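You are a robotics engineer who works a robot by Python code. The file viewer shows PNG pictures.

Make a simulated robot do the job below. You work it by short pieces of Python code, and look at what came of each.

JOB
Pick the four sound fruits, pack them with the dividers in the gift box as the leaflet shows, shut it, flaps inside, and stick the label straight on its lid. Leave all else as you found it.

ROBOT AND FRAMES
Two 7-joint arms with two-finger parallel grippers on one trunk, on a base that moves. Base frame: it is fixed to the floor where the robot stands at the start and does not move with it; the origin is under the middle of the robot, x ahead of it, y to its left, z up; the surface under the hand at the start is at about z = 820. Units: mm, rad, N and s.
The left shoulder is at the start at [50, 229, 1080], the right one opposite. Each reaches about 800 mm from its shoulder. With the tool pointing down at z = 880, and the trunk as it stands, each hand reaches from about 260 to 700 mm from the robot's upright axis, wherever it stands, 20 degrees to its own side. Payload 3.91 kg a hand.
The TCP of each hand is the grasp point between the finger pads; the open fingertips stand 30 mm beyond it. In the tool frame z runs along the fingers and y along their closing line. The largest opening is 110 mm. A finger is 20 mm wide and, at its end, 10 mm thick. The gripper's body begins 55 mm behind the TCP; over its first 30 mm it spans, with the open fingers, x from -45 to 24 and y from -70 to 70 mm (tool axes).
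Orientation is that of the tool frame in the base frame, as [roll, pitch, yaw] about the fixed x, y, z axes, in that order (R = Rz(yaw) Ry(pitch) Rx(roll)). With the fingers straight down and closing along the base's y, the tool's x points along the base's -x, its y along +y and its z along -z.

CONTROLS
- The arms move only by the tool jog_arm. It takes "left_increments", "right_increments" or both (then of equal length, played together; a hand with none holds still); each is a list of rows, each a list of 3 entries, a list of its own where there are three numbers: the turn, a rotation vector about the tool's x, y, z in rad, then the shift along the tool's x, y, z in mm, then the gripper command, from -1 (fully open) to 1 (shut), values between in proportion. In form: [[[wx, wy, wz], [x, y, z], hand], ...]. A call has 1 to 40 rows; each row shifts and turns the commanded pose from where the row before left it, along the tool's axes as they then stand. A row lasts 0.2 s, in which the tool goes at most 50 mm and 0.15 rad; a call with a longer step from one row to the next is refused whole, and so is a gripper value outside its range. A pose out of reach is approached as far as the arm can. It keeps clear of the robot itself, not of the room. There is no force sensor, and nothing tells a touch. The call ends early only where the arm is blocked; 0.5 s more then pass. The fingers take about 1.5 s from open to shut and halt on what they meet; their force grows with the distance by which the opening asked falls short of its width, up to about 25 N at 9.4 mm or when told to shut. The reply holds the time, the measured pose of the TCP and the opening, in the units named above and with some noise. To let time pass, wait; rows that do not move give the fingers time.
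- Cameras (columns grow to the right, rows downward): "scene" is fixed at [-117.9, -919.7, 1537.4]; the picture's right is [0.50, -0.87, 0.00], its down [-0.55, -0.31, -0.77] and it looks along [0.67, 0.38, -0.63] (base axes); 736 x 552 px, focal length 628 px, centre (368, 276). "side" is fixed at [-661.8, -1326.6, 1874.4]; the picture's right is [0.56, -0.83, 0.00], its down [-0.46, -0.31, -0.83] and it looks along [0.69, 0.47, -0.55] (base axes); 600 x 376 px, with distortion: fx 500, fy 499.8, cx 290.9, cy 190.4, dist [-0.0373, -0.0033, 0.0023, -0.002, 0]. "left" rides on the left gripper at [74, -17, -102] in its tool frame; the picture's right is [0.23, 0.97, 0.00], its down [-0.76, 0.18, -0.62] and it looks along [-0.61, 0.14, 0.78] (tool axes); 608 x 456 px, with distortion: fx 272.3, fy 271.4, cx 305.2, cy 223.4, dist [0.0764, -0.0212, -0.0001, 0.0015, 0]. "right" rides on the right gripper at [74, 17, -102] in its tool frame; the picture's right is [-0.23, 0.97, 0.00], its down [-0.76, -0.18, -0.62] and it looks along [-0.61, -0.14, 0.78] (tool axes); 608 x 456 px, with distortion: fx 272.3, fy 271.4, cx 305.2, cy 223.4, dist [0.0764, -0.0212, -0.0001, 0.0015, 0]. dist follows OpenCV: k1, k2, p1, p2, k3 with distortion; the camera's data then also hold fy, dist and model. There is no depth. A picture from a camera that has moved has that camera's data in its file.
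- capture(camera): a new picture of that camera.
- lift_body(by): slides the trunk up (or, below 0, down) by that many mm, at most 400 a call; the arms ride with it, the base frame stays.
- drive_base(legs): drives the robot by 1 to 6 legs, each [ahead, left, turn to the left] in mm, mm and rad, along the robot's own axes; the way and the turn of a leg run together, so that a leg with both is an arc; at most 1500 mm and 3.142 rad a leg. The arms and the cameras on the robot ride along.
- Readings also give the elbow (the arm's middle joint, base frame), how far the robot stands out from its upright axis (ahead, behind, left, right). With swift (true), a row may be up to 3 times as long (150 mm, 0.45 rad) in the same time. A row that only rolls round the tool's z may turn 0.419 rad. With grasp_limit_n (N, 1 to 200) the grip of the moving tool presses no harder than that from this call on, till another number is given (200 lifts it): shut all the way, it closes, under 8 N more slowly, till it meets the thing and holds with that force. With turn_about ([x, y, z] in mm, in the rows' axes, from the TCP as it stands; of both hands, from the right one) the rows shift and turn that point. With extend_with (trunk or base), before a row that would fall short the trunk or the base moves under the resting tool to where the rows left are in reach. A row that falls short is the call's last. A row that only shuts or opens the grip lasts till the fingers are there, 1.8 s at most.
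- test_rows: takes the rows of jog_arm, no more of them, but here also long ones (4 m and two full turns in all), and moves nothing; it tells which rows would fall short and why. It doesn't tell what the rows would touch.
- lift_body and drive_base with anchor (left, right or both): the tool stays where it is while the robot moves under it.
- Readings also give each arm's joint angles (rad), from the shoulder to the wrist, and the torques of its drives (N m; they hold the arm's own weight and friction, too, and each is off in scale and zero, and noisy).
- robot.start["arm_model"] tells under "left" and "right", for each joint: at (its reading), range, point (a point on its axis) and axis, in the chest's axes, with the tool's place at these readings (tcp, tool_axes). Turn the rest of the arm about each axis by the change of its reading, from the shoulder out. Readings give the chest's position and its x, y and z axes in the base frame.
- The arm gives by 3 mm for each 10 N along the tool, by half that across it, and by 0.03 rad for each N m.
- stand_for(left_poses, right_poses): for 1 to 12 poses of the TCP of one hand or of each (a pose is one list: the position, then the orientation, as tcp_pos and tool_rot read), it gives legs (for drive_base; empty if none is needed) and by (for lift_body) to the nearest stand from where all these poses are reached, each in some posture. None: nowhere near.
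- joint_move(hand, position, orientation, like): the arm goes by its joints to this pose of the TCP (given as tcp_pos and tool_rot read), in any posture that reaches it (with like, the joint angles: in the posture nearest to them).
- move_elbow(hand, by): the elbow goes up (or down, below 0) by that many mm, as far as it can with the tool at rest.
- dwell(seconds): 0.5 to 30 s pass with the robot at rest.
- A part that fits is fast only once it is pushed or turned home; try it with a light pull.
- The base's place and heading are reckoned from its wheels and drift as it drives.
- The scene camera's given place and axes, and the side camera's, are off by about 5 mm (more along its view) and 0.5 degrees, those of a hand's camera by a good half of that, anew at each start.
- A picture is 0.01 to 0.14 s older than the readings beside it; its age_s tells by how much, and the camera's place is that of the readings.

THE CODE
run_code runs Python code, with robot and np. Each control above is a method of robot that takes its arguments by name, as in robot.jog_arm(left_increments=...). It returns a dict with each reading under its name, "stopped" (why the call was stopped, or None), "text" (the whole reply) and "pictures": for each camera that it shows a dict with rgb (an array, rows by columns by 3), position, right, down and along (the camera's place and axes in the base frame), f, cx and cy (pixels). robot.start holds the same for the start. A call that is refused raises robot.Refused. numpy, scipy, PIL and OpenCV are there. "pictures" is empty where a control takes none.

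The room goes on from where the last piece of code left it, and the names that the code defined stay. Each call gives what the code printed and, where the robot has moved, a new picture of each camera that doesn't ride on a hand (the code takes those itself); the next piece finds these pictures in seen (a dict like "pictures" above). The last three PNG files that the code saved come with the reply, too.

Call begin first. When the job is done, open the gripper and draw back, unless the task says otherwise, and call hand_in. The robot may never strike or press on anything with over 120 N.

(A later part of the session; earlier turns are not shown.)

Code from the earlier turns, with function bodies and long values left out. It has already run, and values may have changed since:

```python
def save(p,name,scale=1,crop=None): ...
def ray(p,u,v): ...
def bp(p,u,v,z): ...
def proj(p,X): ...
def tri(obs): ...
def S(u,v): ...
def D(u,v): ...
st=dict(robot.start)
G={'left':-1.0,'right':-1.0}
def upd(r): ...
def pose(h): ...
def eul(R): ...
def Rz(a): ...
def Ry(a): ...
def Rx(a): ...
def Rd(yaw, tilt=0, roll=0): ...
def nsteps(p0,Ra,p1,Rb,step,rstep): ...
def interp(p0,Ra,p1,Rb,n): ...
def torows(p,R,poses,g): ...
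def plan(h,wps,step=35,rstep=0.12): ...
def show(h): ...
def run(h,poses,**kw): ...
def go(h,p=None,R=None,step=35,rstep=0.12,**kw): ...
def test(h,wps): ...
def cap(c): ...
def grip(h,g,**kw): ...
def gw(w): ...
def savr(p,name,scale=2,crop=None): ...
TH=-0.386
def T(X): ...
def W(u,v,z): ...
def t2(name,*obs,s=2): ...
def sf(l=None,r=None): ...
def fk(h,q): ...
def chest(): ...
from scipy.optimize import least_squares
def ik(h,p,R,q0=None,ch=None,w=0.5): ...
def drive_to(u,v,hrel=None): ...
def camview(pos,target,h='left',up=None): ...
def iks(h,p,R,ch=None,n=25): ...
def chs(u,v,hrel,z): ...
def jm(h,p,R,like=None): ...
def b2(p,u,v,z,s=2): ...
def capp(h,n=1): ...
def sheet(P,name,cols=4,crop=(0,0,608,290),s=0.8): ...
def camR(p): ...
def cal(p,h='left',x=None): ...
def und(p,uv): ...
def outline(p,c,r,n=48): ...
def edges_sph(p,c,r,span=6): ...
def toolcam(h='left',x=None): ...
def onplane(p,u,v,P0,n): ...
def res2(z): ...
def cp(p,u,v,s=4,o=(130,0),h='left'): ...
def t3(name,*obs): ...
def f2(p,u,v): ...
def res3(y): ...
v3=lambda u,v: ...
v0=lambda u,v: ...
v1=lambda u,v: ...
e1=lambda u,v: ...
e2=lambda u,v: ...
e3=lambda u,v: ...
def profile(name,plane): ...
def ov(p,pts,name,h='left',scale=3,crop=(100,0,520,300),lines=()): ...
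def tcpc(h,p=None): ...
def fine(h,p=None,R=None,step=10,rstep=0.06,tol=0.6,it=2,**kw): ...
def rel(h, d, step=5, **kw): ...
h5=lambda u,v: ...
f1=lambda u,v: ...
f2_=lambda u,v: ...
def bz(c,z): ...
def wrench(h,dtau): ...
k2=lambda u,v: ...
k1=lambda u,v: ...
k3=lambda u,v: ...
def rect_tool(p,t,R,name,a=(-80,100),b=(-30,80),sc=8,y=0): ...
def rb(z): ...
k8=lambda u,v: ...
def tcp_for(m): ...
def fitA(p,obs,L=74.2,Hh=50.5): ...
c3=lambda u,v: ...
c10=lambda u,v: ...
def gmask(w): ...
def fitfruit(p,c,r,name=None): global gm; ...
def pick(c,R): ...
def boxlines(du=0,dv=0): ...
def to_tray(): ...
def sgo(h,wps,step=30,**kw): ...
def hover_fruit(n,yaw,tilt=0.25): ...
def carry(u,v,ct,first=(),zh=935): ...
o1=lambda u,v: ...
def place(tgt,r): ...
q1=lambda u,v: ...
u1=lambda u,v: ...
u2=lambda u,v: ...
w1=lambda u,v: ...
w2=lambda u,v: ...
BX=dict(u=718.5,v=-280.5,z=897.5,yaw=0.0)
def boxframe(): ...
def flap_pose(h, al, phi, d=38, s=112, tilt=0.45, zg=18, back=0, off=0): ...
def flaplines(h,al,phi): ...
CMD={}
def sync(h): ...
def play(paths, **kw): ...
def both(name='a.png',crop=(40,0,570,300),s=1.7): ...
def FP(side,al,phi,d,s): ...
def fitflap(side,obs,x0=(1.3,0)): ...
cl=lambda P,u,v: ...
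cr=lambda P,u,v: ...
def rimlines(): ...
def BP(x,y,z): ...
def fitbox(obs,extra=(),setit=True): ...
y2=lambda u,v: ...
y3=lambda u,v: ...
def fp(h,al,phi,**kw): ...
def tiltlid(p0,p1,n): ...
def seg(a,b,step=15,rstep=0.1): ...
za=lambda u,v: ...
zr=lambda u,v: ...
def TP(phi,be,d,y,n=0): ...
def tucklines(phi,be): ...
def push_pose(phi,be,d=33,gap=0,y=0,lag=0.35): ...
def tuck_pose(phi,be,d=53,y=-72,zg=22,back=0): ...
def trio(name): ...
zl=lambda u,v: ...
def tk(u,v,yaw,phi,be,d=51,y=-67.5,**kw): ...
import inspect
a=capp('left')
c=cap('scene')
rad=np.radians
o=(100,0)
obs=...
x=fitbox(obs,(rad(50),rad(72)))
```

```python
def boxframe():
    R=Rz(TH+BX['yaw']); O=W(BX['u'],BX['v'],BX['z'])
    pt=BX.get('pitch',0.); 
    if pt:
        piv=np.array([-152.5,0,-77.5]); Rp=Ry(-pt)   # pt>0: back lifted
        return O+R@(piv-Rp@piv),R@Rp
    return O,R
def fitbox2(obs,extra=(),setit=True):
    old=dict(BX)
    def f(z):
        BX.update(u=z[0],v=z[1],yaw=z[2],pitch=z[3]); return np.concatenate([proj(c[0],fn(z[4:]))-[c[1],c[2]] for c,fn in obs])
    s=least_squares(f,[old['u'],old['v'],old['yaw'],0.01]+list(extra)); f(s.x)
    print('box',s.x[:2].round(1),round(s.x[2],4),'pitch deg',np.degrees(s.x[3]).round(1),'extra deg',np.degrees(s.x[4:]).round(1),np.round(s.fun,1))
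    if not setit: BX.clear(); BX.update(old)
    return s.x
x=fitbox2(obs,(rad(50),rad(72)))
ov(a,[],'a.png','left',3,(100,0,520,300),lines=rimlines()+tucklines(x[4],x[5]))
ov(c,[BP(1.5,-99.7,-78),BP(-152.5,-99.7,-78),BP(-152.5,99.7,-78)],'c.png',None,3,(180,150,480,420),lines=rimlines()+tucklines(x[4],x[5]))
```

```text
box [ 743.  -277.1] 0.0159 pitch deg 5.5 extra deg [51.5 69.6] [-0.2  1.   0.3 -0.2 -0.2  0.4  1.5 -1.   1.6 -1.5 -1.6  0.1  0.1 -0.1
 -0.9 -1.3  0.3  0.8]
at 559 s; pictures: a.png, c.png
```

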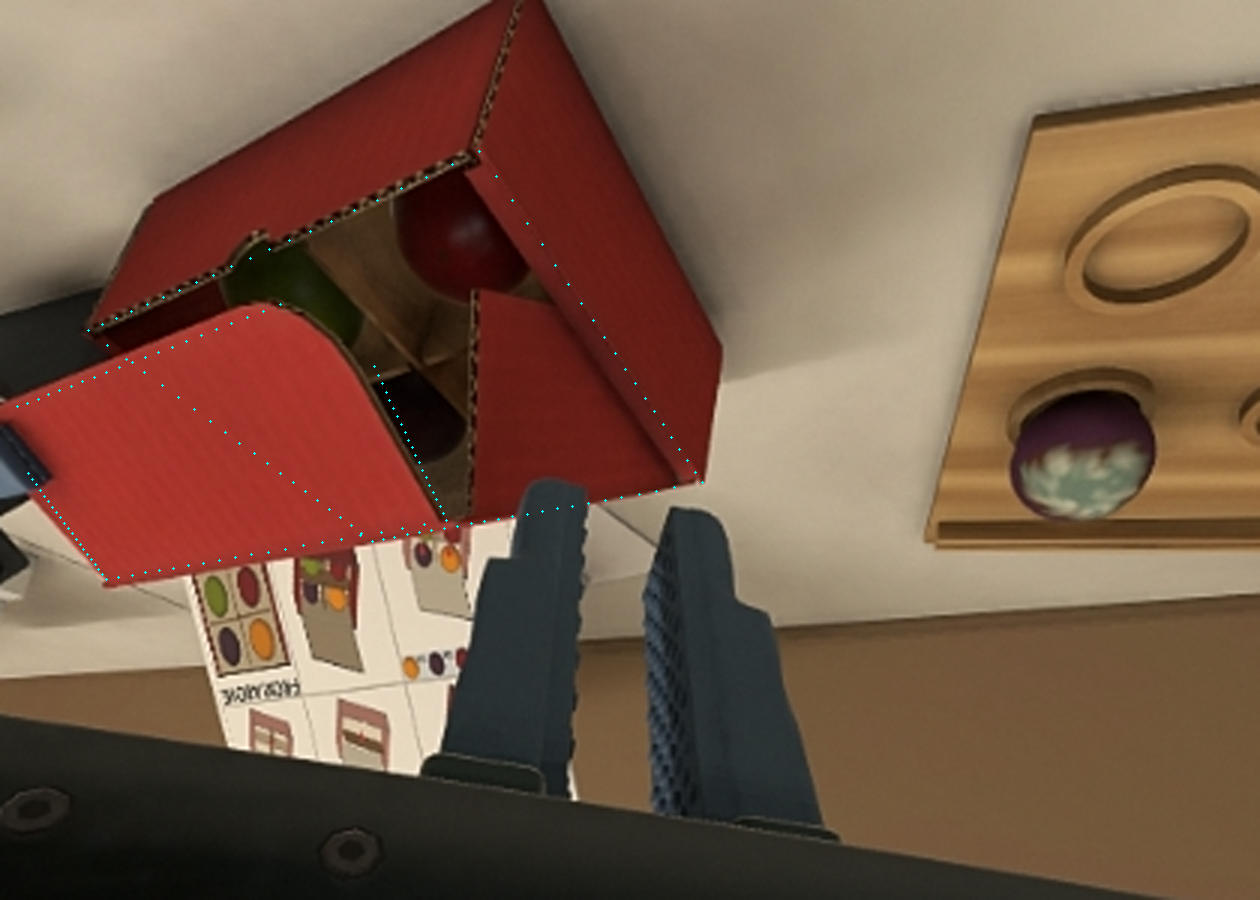

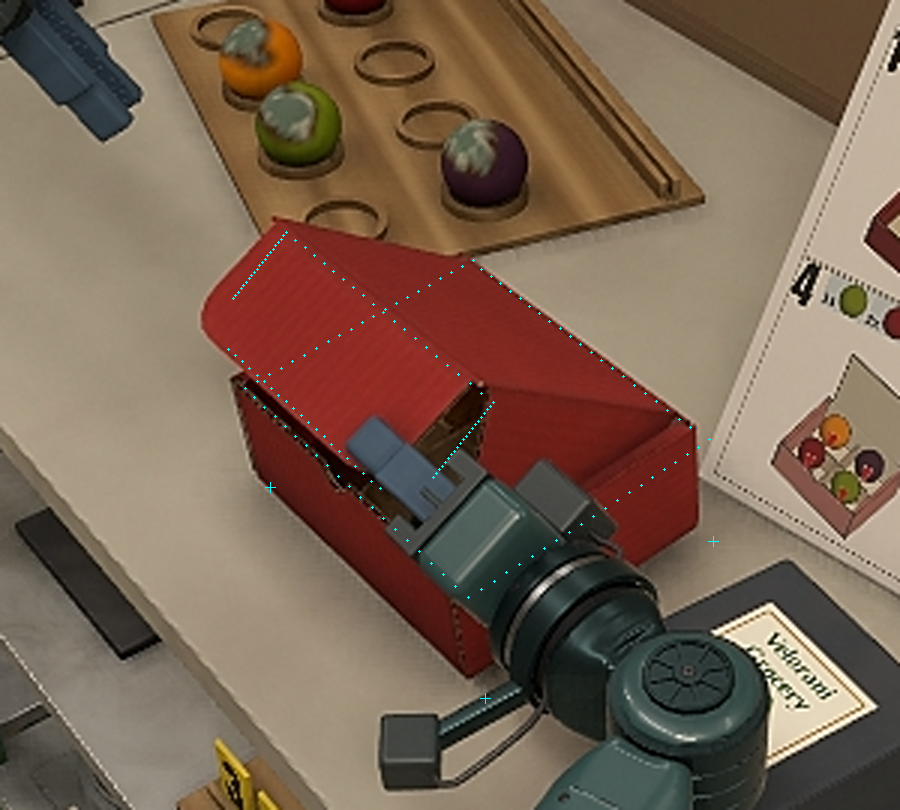

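```python
BX['pitch']=0.
tgt=tk(742,-277,0.014,rad(50),rad(72))
play({'right':seg(CMD['right'],tgt,step=4)})
a=capp('left'); c=cap('scene')
BX.update(u=743,v=-277,yaw=0.016)
ov(a,[BP(1.5,99.7,-78),BP(-152.5,-99.7,-78)],'a.png','left',3,(100,0,520,300),lines=rimlines()+tucklines(rad(50),rad(72)))
save(c,'c.png',3,(180,150,480,420))
```

```text
right err [ 0.9  0.1 -0.8] [ 0.001 -0.006  0.007] w 2.0 tq [16.71, 2.04, 3.5, 5.94, 0.76, 0.16, -0.05]
at 562 s; pictures: scene, side, a.png, c.png
```

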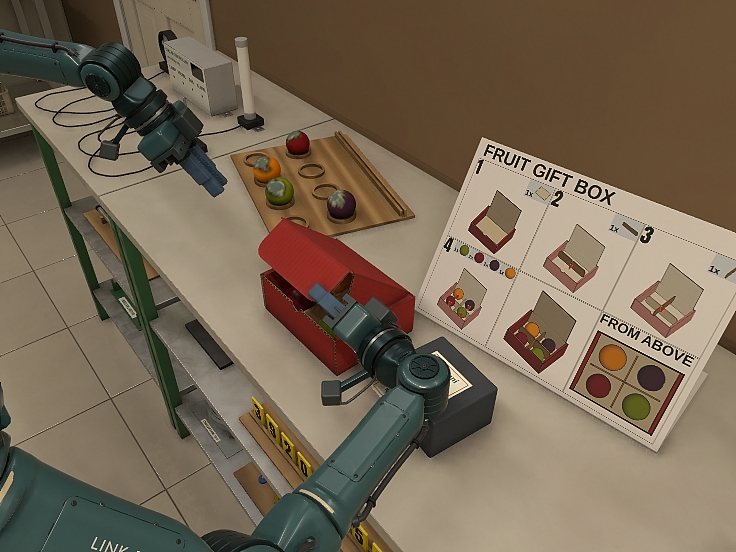

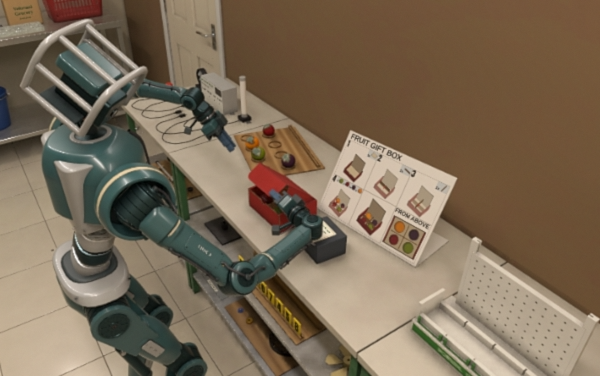

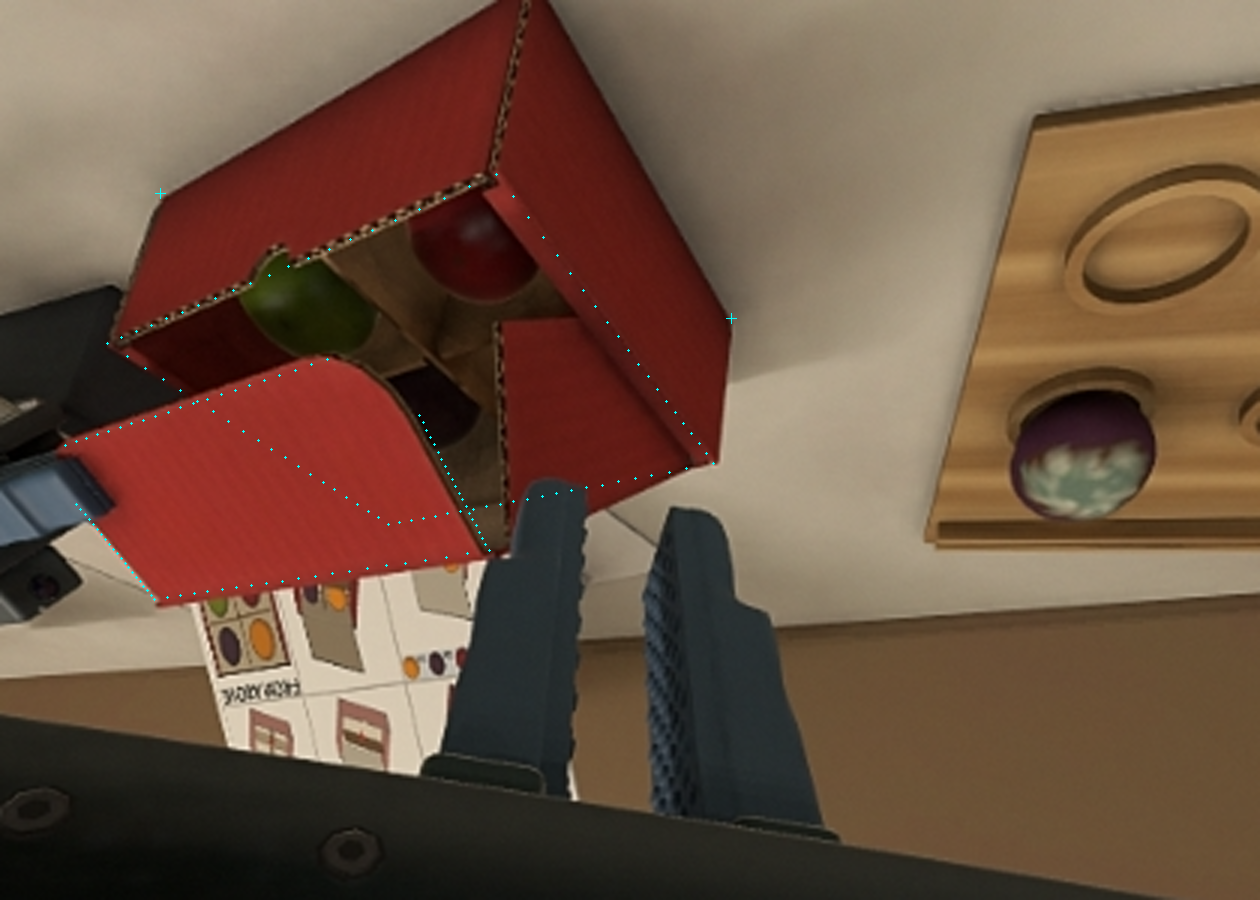

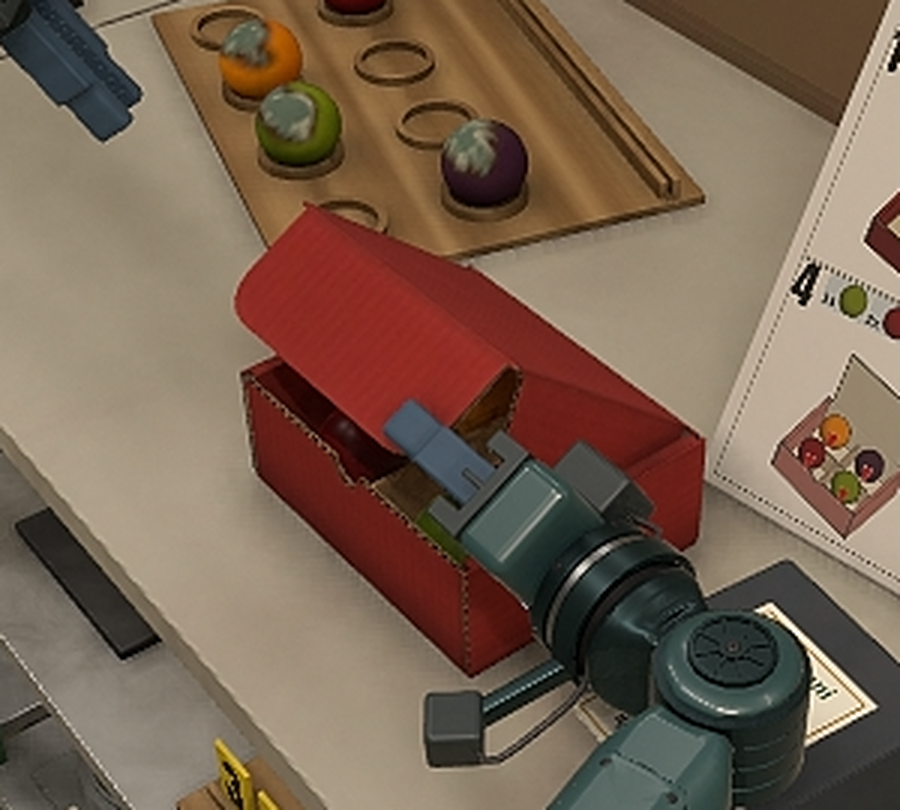

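```python
ps=[tk(742,-277,0.014,rad(50),rad(b_)) for b_ in np.linspace(72,84,7)[1:]]
print(test('right',[ps[-1]]))
play({'right':ps})
a=capp('left'); c=cap('scene'); b=cap('right')
ov(a,[BP(1.5,99.7,-78),BP(-152.5,-99.7,-78)],'a.png','left',3,(30,0,450,300),lines=rimlines()+tucklines(rad(50),rad(84)))
save(b,'b.png',2)
save(c,'c.png',3,(220,180,520,450))
```

```text
every row is in reach
right err [ 0.7 -0.  -0.3] [-0.    -0.009  0.009] w 2.0 tq [17.63, 3.44, 3.73, 6.56, 1.03, -0.1, -0.1]
at 564 s; pictures: scene, side, a.png, b.png, c.png
```

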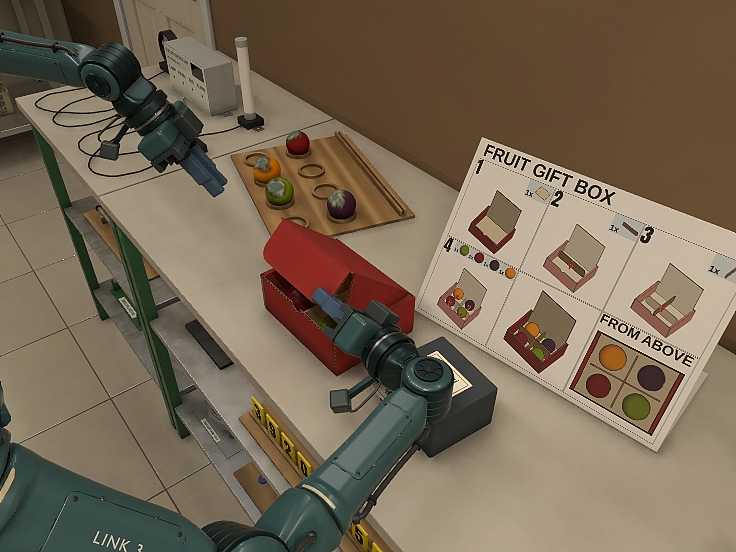

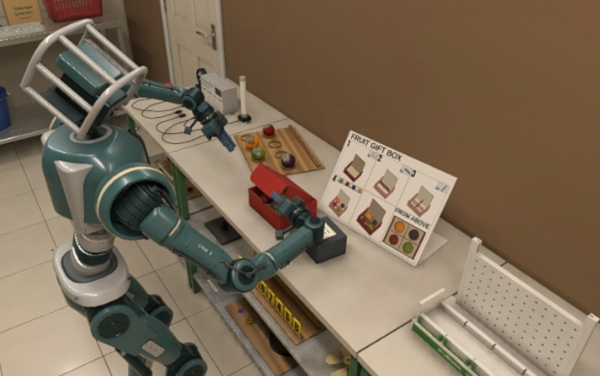

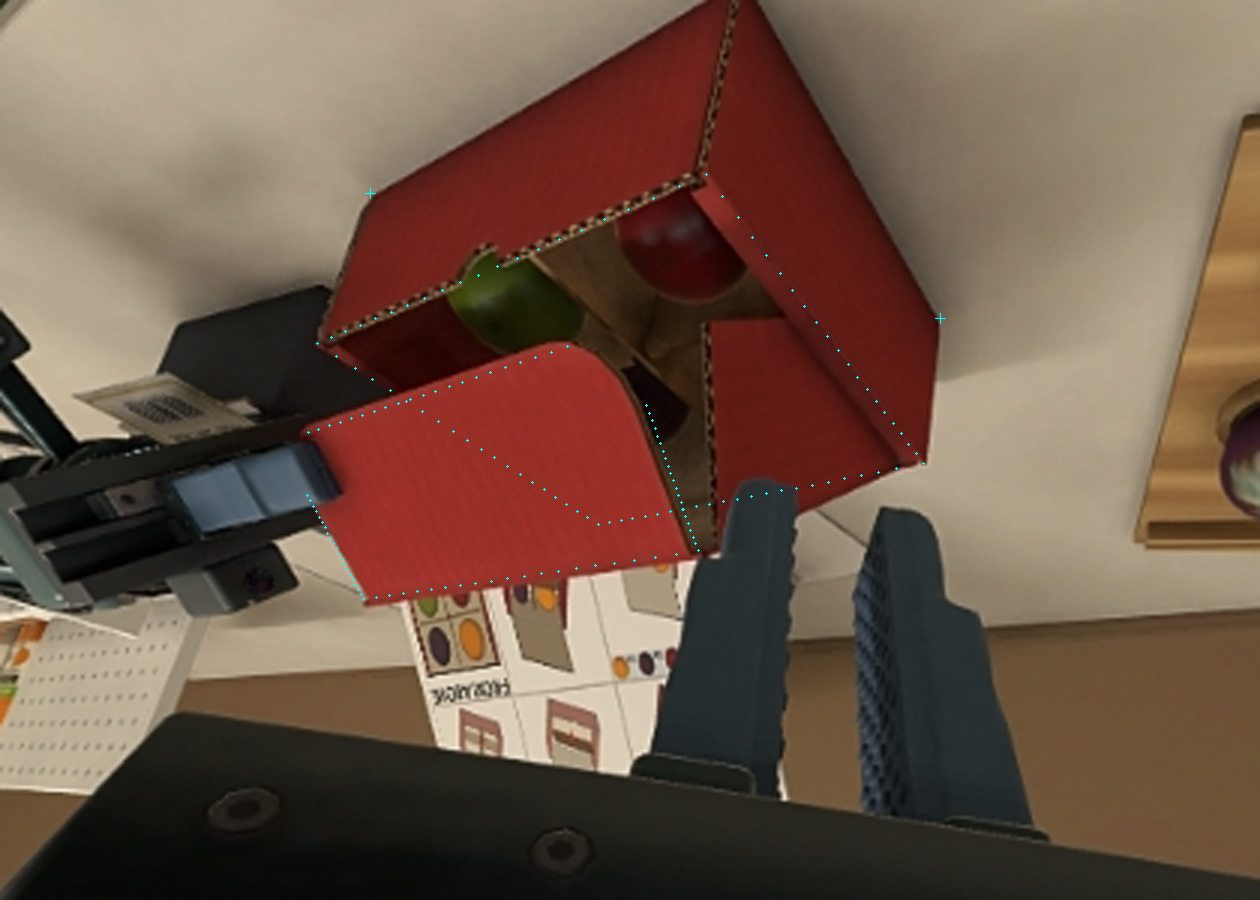

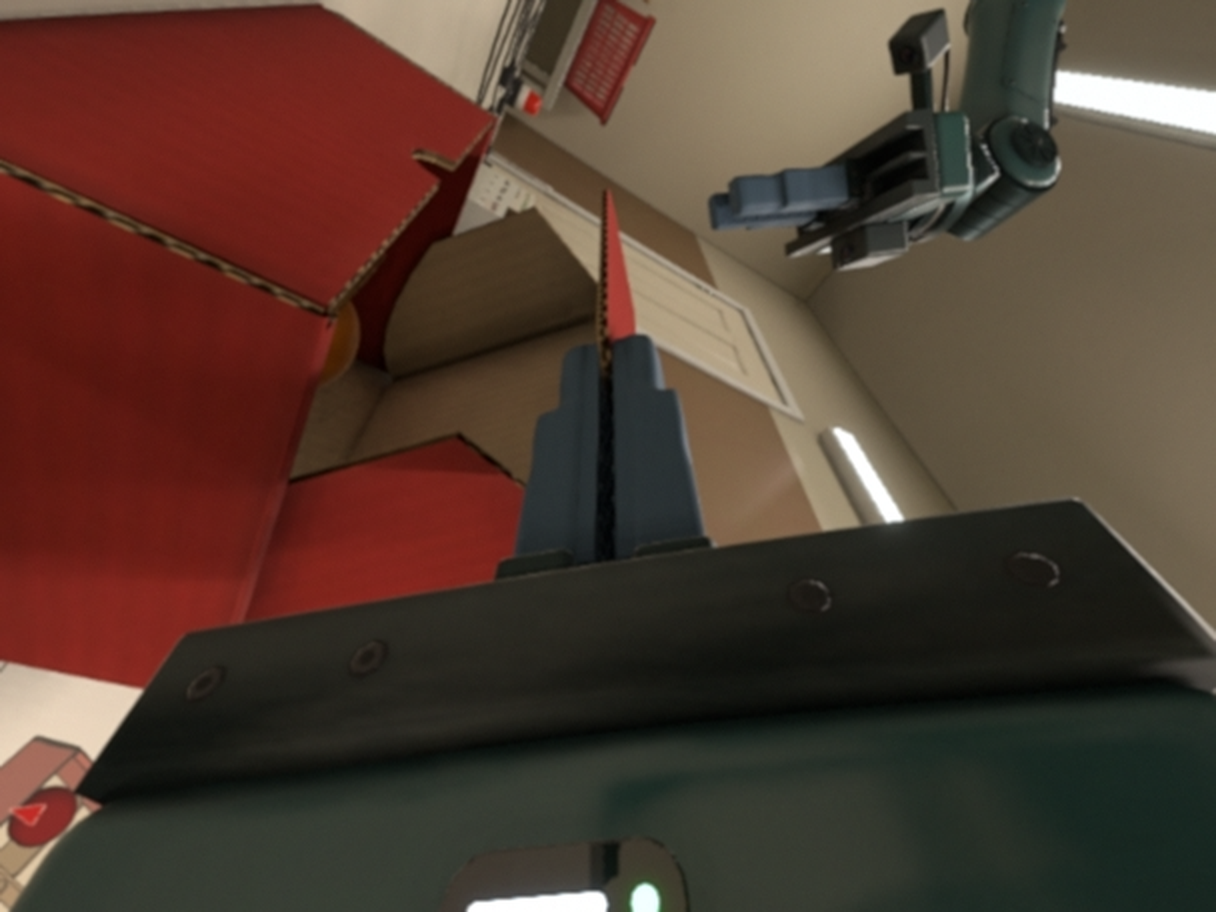

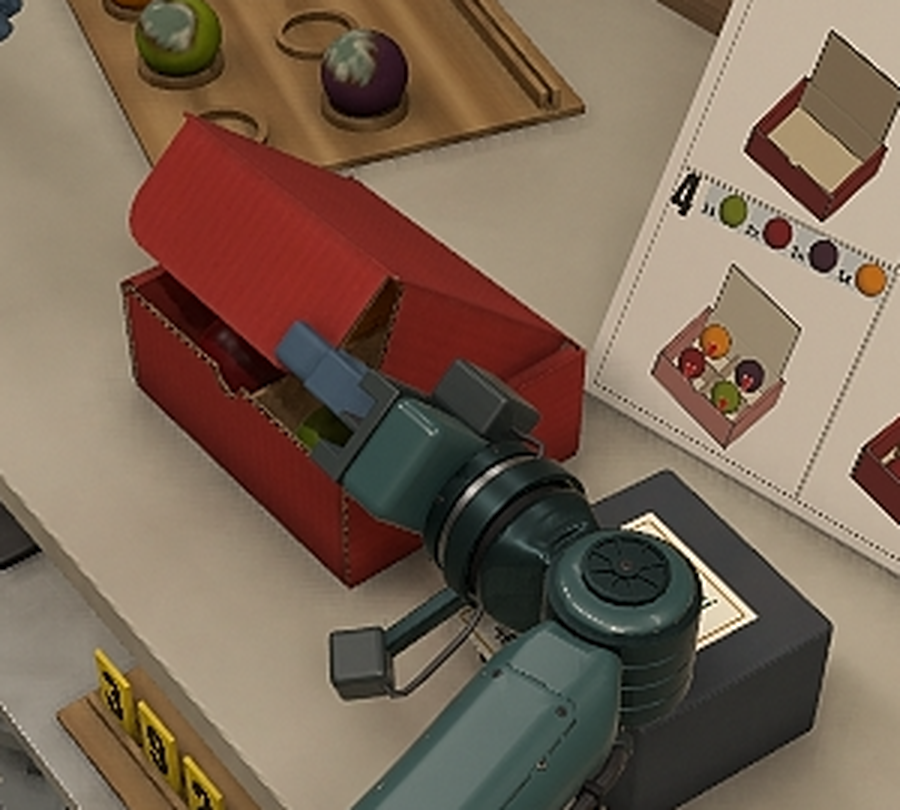

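```python
ps=[tk(742,-277,0.014,rad(50),rad(b_)) for b_ in np.linspace(84,92,5)[1:]]
print(test('right',[ps[-1]]))
play({'right':ps})
a=capp('left'); b=cap('right')
save(b,'b.png',1.5)
ps=[tk(742,-277,0.014,rad(50),rad(b_)) for b_ in np.linspace(92,64,11)[1:]]
play({'right':ps})
a=capp('left'); c=cap('scene')
ov(a,[BP(1.5,99.7,-78),BP(-152.5,-99.7,-78)],'a.png','left',3,(30,0,450,300),lines=rimlines()+tucklines(rad(50),rad(64)))
```

```text
every row is in reach
right err [ 1.1 -0.6 -1.6] [ 0.003 -0.008  0.011] w 2.0 tq [18.25, 2.73, 2.77, 6.41, 0.72, 0.12, -0.12]
right err [ 2.2  0.3 -1.7] [ 0.003 -0.006  0.004] w 2.0 tq [15.78, 3.28, 3.57, 5.9, 0.79, -0.04, -0.05]
at 569 s; pictures: scene, side, b.png, a.png
```

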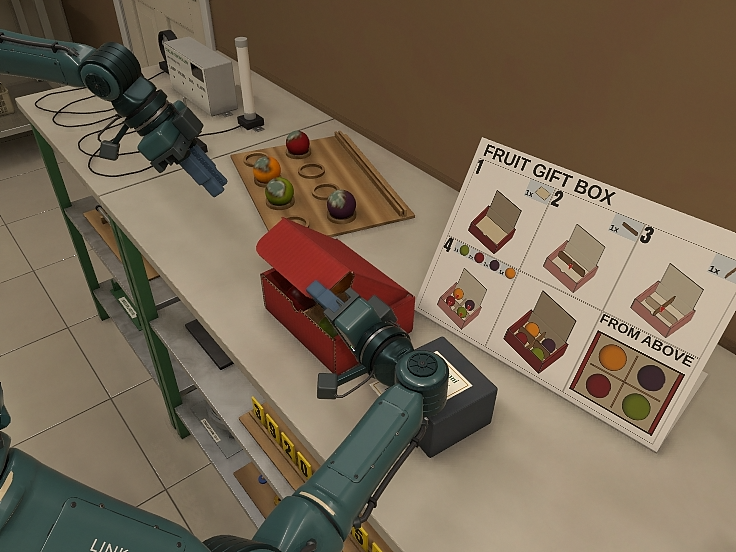

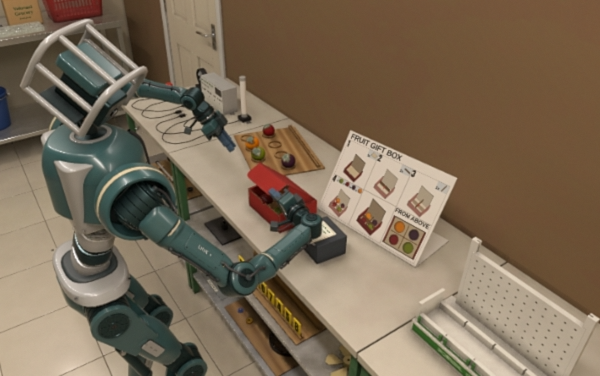

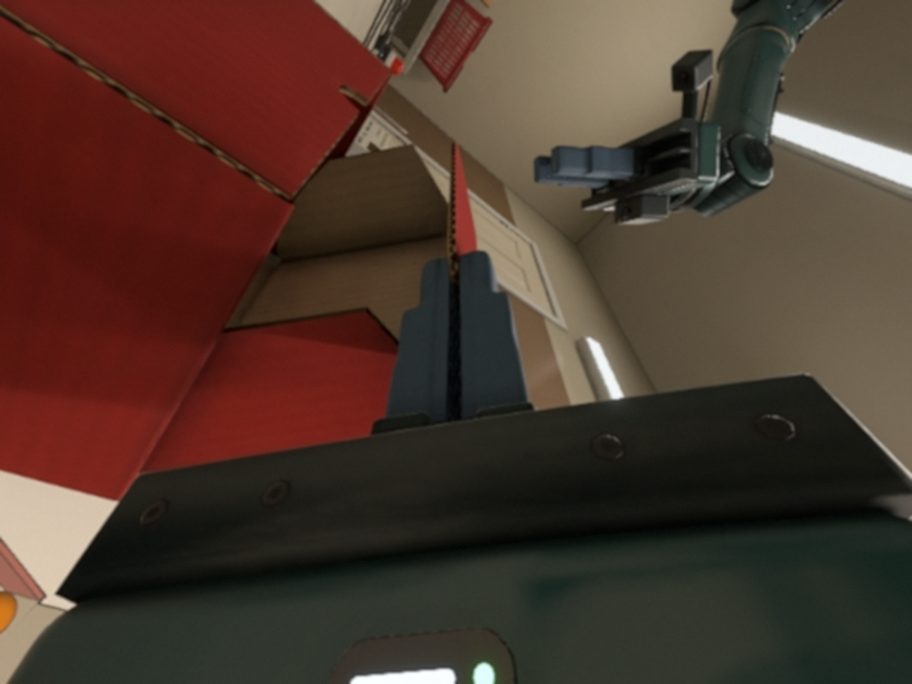

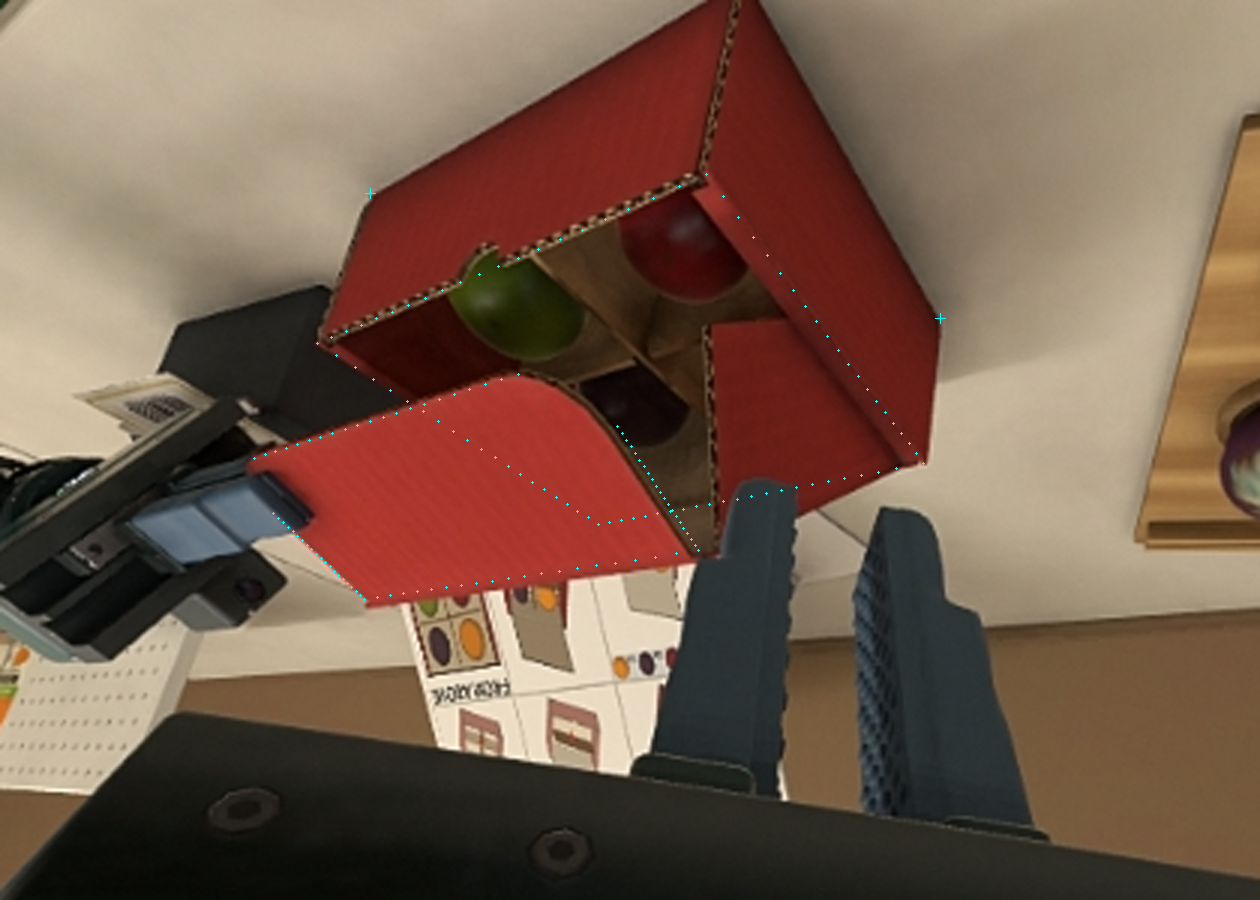

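```python
grip('right',gw(18))
a=capp('left'); b=cap('right')
ov(a,[BP(1.5,99.7,-78),BP(-152.5,-99.7,-78)],'a.png','left',3,(30,0,450,300),lines=rimlines()+tucklines(rad(50),rad(64)))
save(b,'b.png',1.5); print(st['right_grip_width'])
```

```text
18.0
at 570 s; pictures: scene, side, a.png, b.png
```

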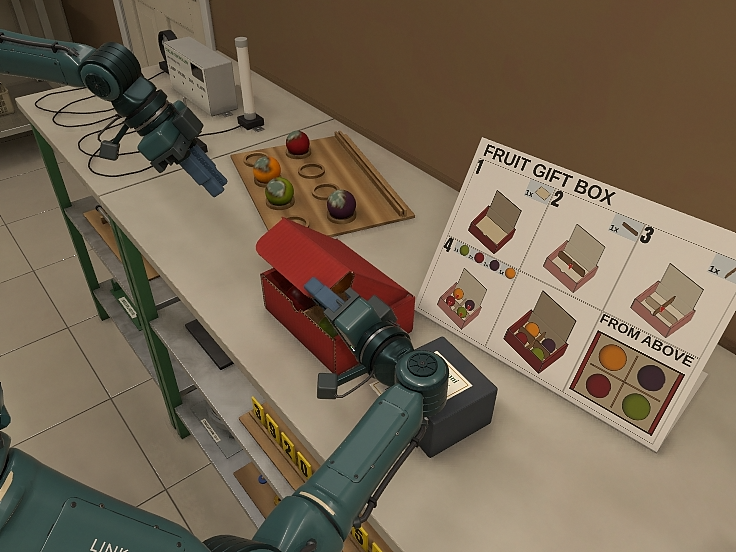

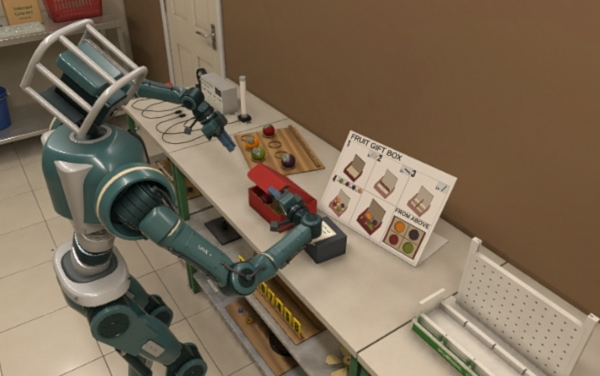

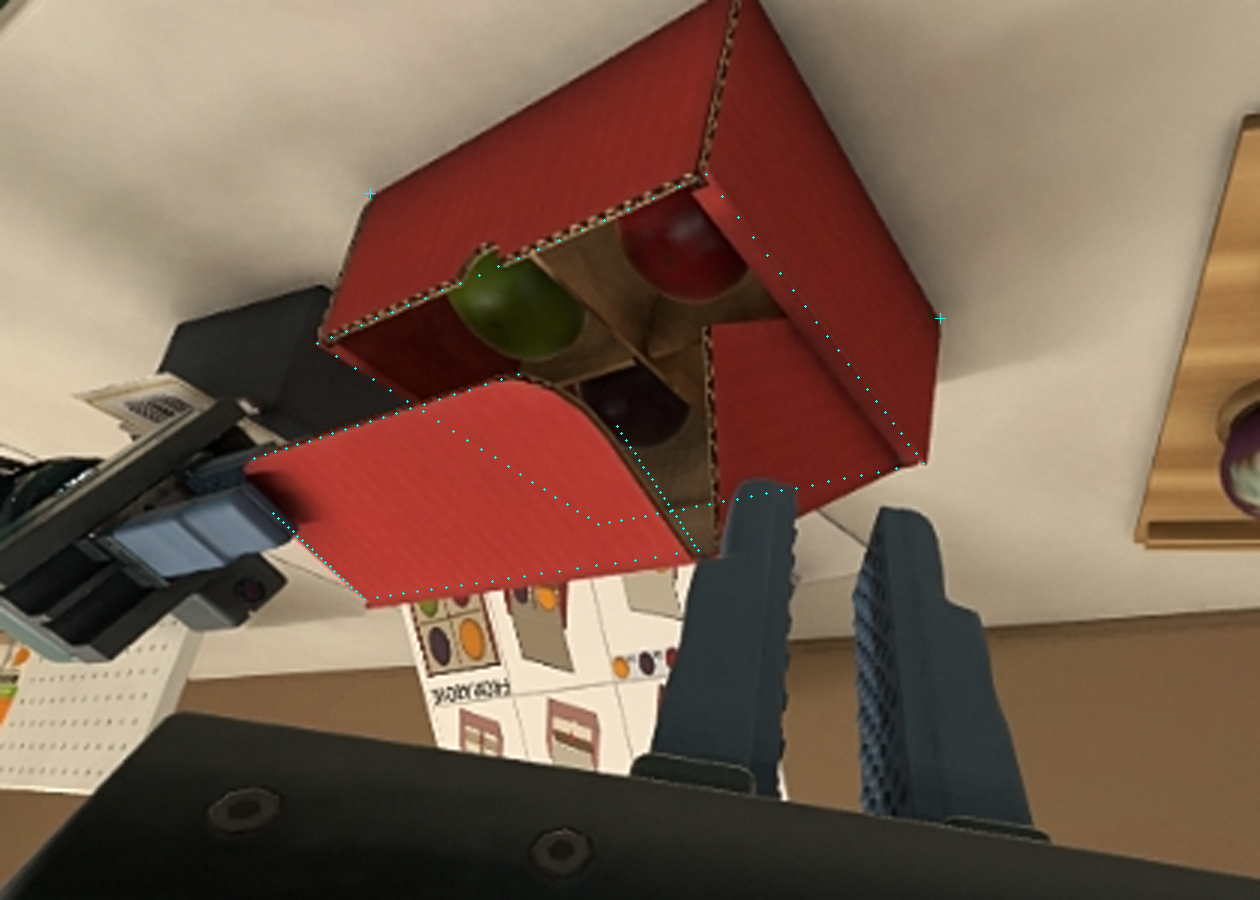

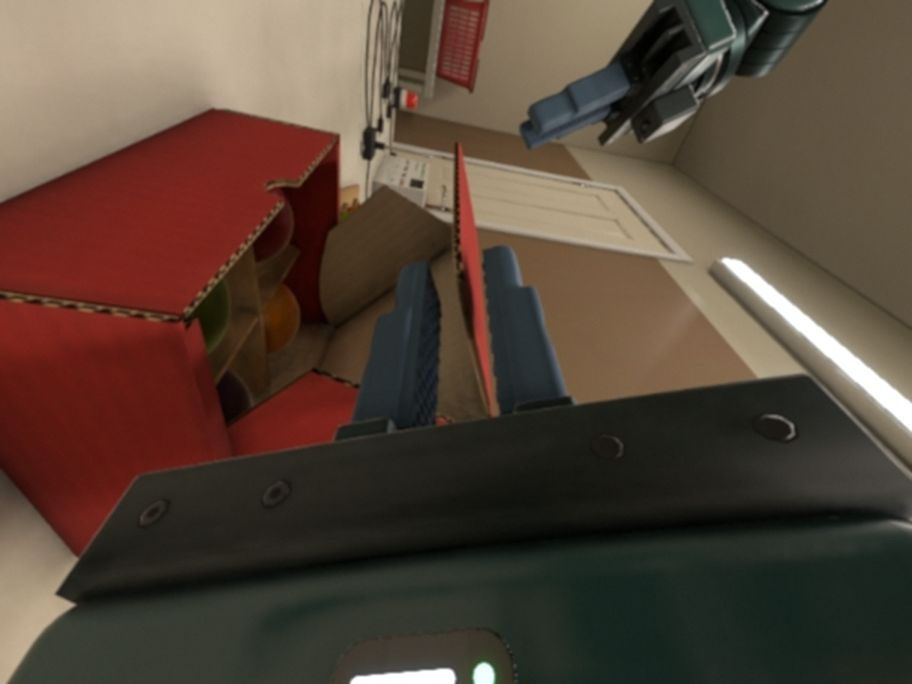

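```python
p,R=CMD['right']
p1=p-45*R[:,2]; p2=p1+W(-25,0,70)-W(0,0,0)
print(test('right',[(p1,R),(p2,R)]))
play({'right':seg((p,R),(p1,R),10)+seg((p1,R),(p2,R),20)})
a=capp('left')
ov(a,[BP(1.5,99.7,-78),BP(-152.5,-99.7,-78)],'a.png','left',3,(30,0,450,300),lines=rimlines()+tucklines(rad(50),rad(62)))
show('right'); show('left')
print(st['robot x, y, heading'], [k for k in st])
```

```text
every row is in reach
right err [ 1.8  2.  -1.3] [0.003 0.001 0.003] w 18.0 tq [14.72, 4.12, 4.3, 4.66, 1.06, 0.09, -0.02]
right pos [ 364.8 -593.4 1042.4] z [ 0.365  0.931 -0.005] y [-0.374  0.151  0.915] w 18.0 q [ 0.57  0.65 -0.46  1.48  2.3  -1.26 -0.21] chest 1199.9
left pos [ 481.4 -304.8 1051.4] z [ 0.263 -0.501 -0.824] y [ 0.885  0.465 -0.   ] w 14.1 q [ 1.7   0.98 -1.7   1.98  1.45 -0.94  0.32] chest 1199.9
[-45.2, -288.6, -0.359] ['stopped', 'text', 't', 'left_tcp_pos', 'left_tool_rot', 'left_grip_width', 'left_joint angles', 'left_joint torques', 'left_elbow', 'right_tcp_pos', 'right_tool_rot', 'right_grip_width', 'right_joint angles', 'right_joint torques', 'right_elbow', 'trunk travel left (down, up)', 'robot x, y, heading', 'stands out', 'chest position', 'chest axes', 'pictures', 'arm_model', "right joints allow a turn about the tool's z of", "left joints allow a turn about the tool's z of", 'left hand out of reach, approached as far as the arm can']
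at 573 s; pictures: scene, side, a.png
```

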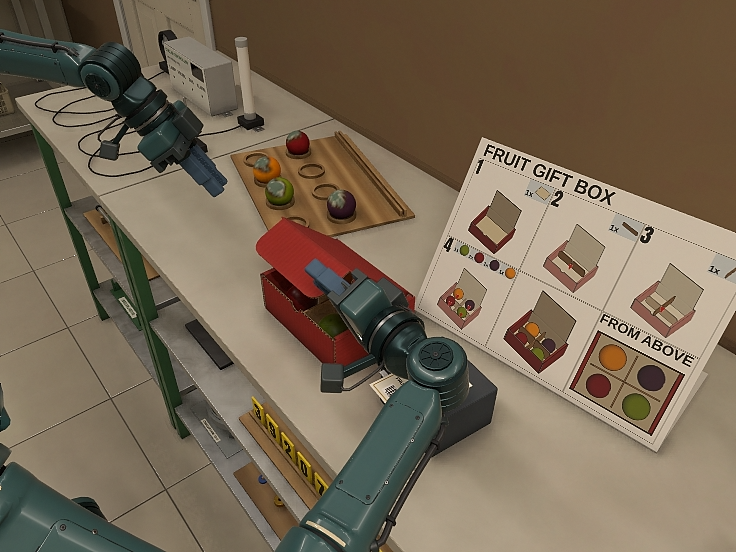

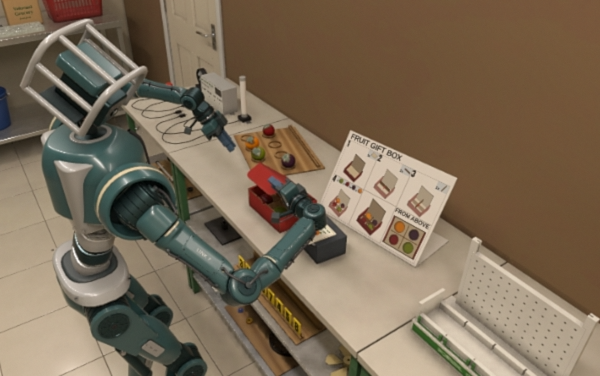

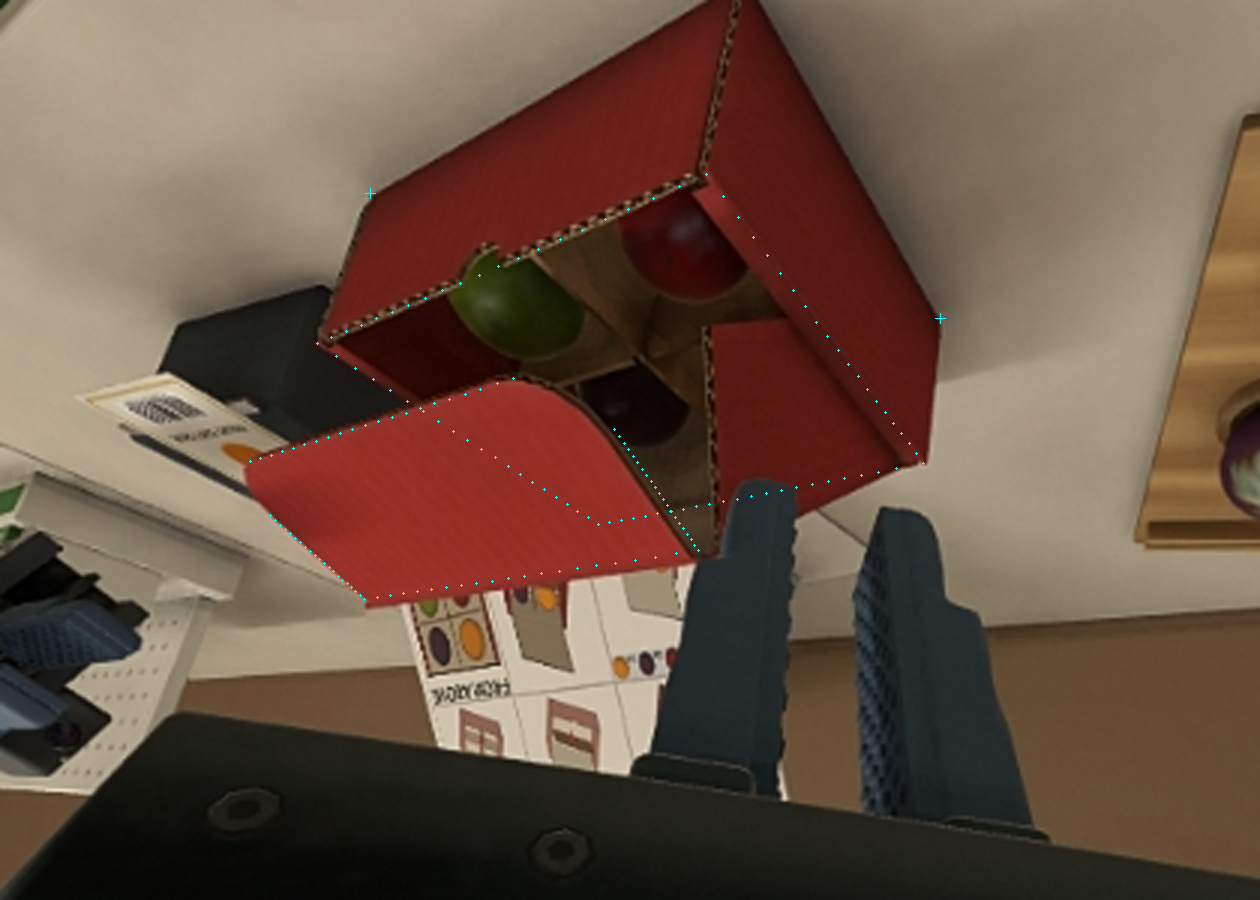

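```python
D=lambda u,v,z=0: W(u,v,z)-W(0,0,0)
print(st['stands out'], st['trunk travel left (down, up)'])
for (bu,bv) in [(135,-284),(160,-310),(180,-330),(160,-360),(180,-284)]:
    sh=D(bu-67,bv+284)
    Rl=Rd(TH+0.016)
    tl=test('left',[(BP(20,0,100)-sh,Rl),(BP(20,0,-2.5)-sh,Rl),(BP(-8,0,-2.5)-sh,Rl)])
    BX['u']=725
    pr=[push_pose(rad(50),rad(62),gap=40),push_pose(rad(50),rad(62)),push_pose(rad(53),rad(85)),push_pose(rad(56),rad(107)),push_pose(rad(70),rad(106))]
    BX['u']=743
    tr=test('right',[(p-sh,R) for p,R in pr])
    print(bu,bv,'L:',tl[:300],'\n   R:',tr[:300])
```

```text
[538.0, 295.0, 540.0, 481.0] [-420.0, 83.0]
135 -284 L: left hand would fall short: row 1, 2, 3 (row 1: the arm is stretched; short by 12.0 mm and 0.052 rad; another posture of the arm reaches the last pose; with extend_with the robot looks for a place from which the rows are in reach) 
   R: every row is in reach
160 -310 L: every row is in reach 
   R: every row is in reach
180 -330 L: every row is in reach 
   R: every row is in reach
160 -360 L: every row is in reach 
   R: every row is in reach
180 -284 L: every row is in reach 
   R: every row is in reach
at 573 s; pictures: scene, side
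```

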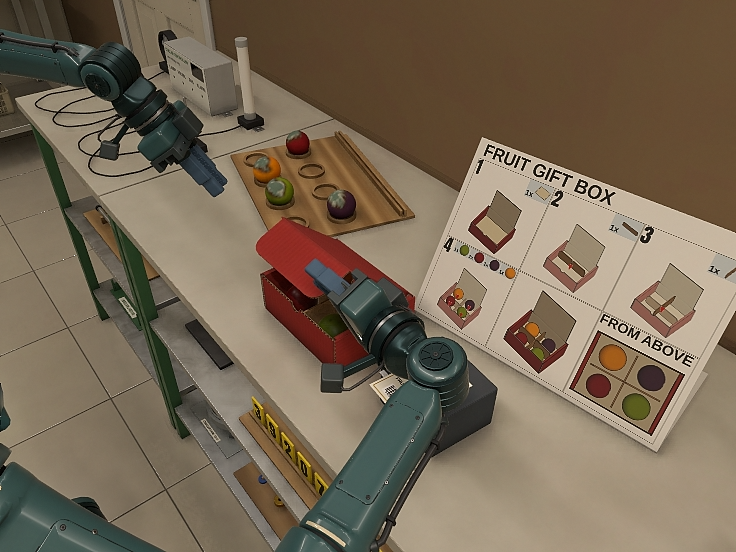

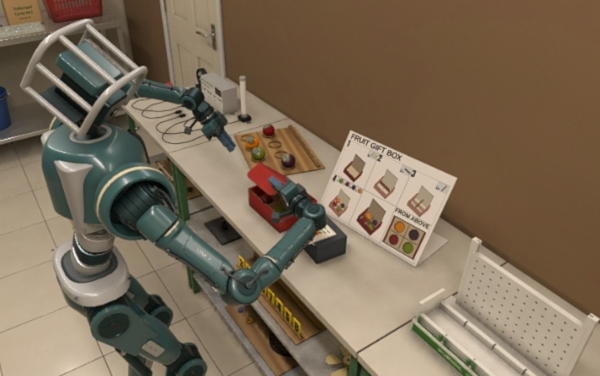

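```python
sh=D(170-67,-310+284)
G['right']=1
Rr=Rd(TH,0.35)
sgo('right',[(W(500,-400,1100),pose('right')[1]),(W(440,-290,1090),Rr)])
show('right')
G['left']=gw(60)
sgo('left',[(W(600,-150,1100),Rd(TH-0.3,0.3)),(W(650,-240,1090),Rd(TH+0.016))],grasp_limit_n=200)
show('left')
print(T(st['left_elbow']),T(st['right_elbow']))
```

```text
right pos [ 297.8 -435.8 1089.5] z [ 0.322 -0.133 -0.937] y [ 0.38   0.925 -0.001] w 0.1 q [ 1.57  0.32 -1.35  2.1   1.33 -1.84  1.74] chest 1203.2
left pos [ 512.4 -466.  1090.7] z [ 0.006  0.002 -1.   ] y [0.36  0.933 0.004] w 60.0 q [ 1.76  0.03 -1.7   0.81  1.79 -1.62  0.76] chest 1206.3
[ 415.5  -52.1 1264.3] [ 423.6 -581.3 1208.4]
at 580 s; pictures: scene, side
```

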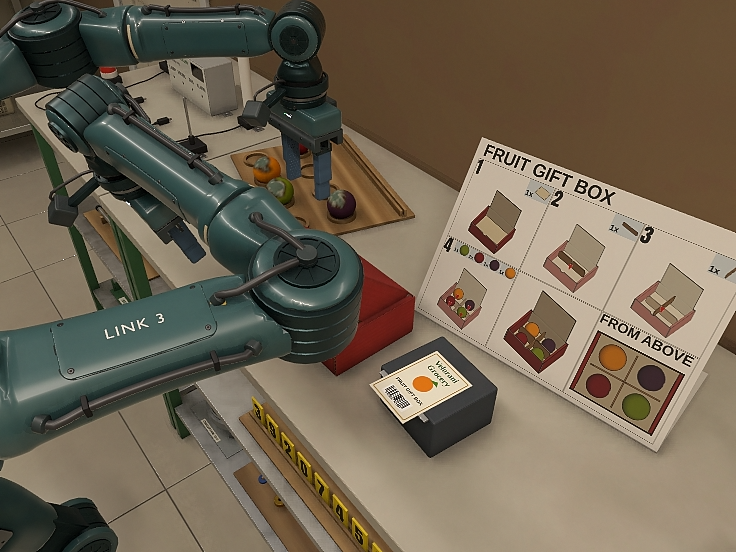

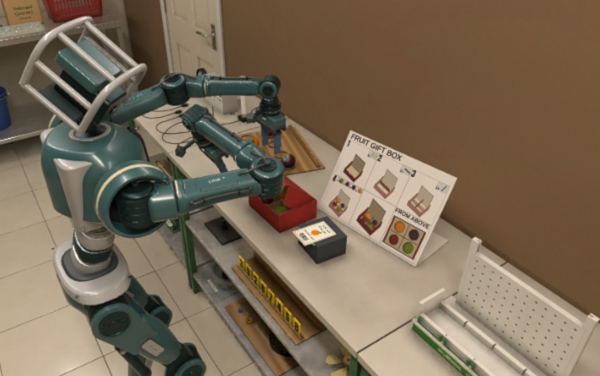

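```python
drive_to(170,-310)
a=capp('left'); b=cap('right')
print(T(pose('left')[0]),T(pose('right')[0]))
ov(a,[BP(1.5,99.7,-78),BP(1.5,-99.7,-78)],'a.png','left',2,(0,0,608,400),lines=rimlines()+tucklines(rad(50),rad(62)))
ov(b,[BP(-152.5,99.7,-78),BP(-152.5,-99.7,-78)],'b.png','right',3,(100,0,520,300),lines=rimlines()+tucklines(rad(50),rad(62)))
```

```text
base T [ 166.9 -301.5    0. ] 0.031
[ 753.1 -262.8 1091.4] [ 543.5 -315.1 1091.1]
at 581 s; pictures: scene, side, a.png, b.png
```

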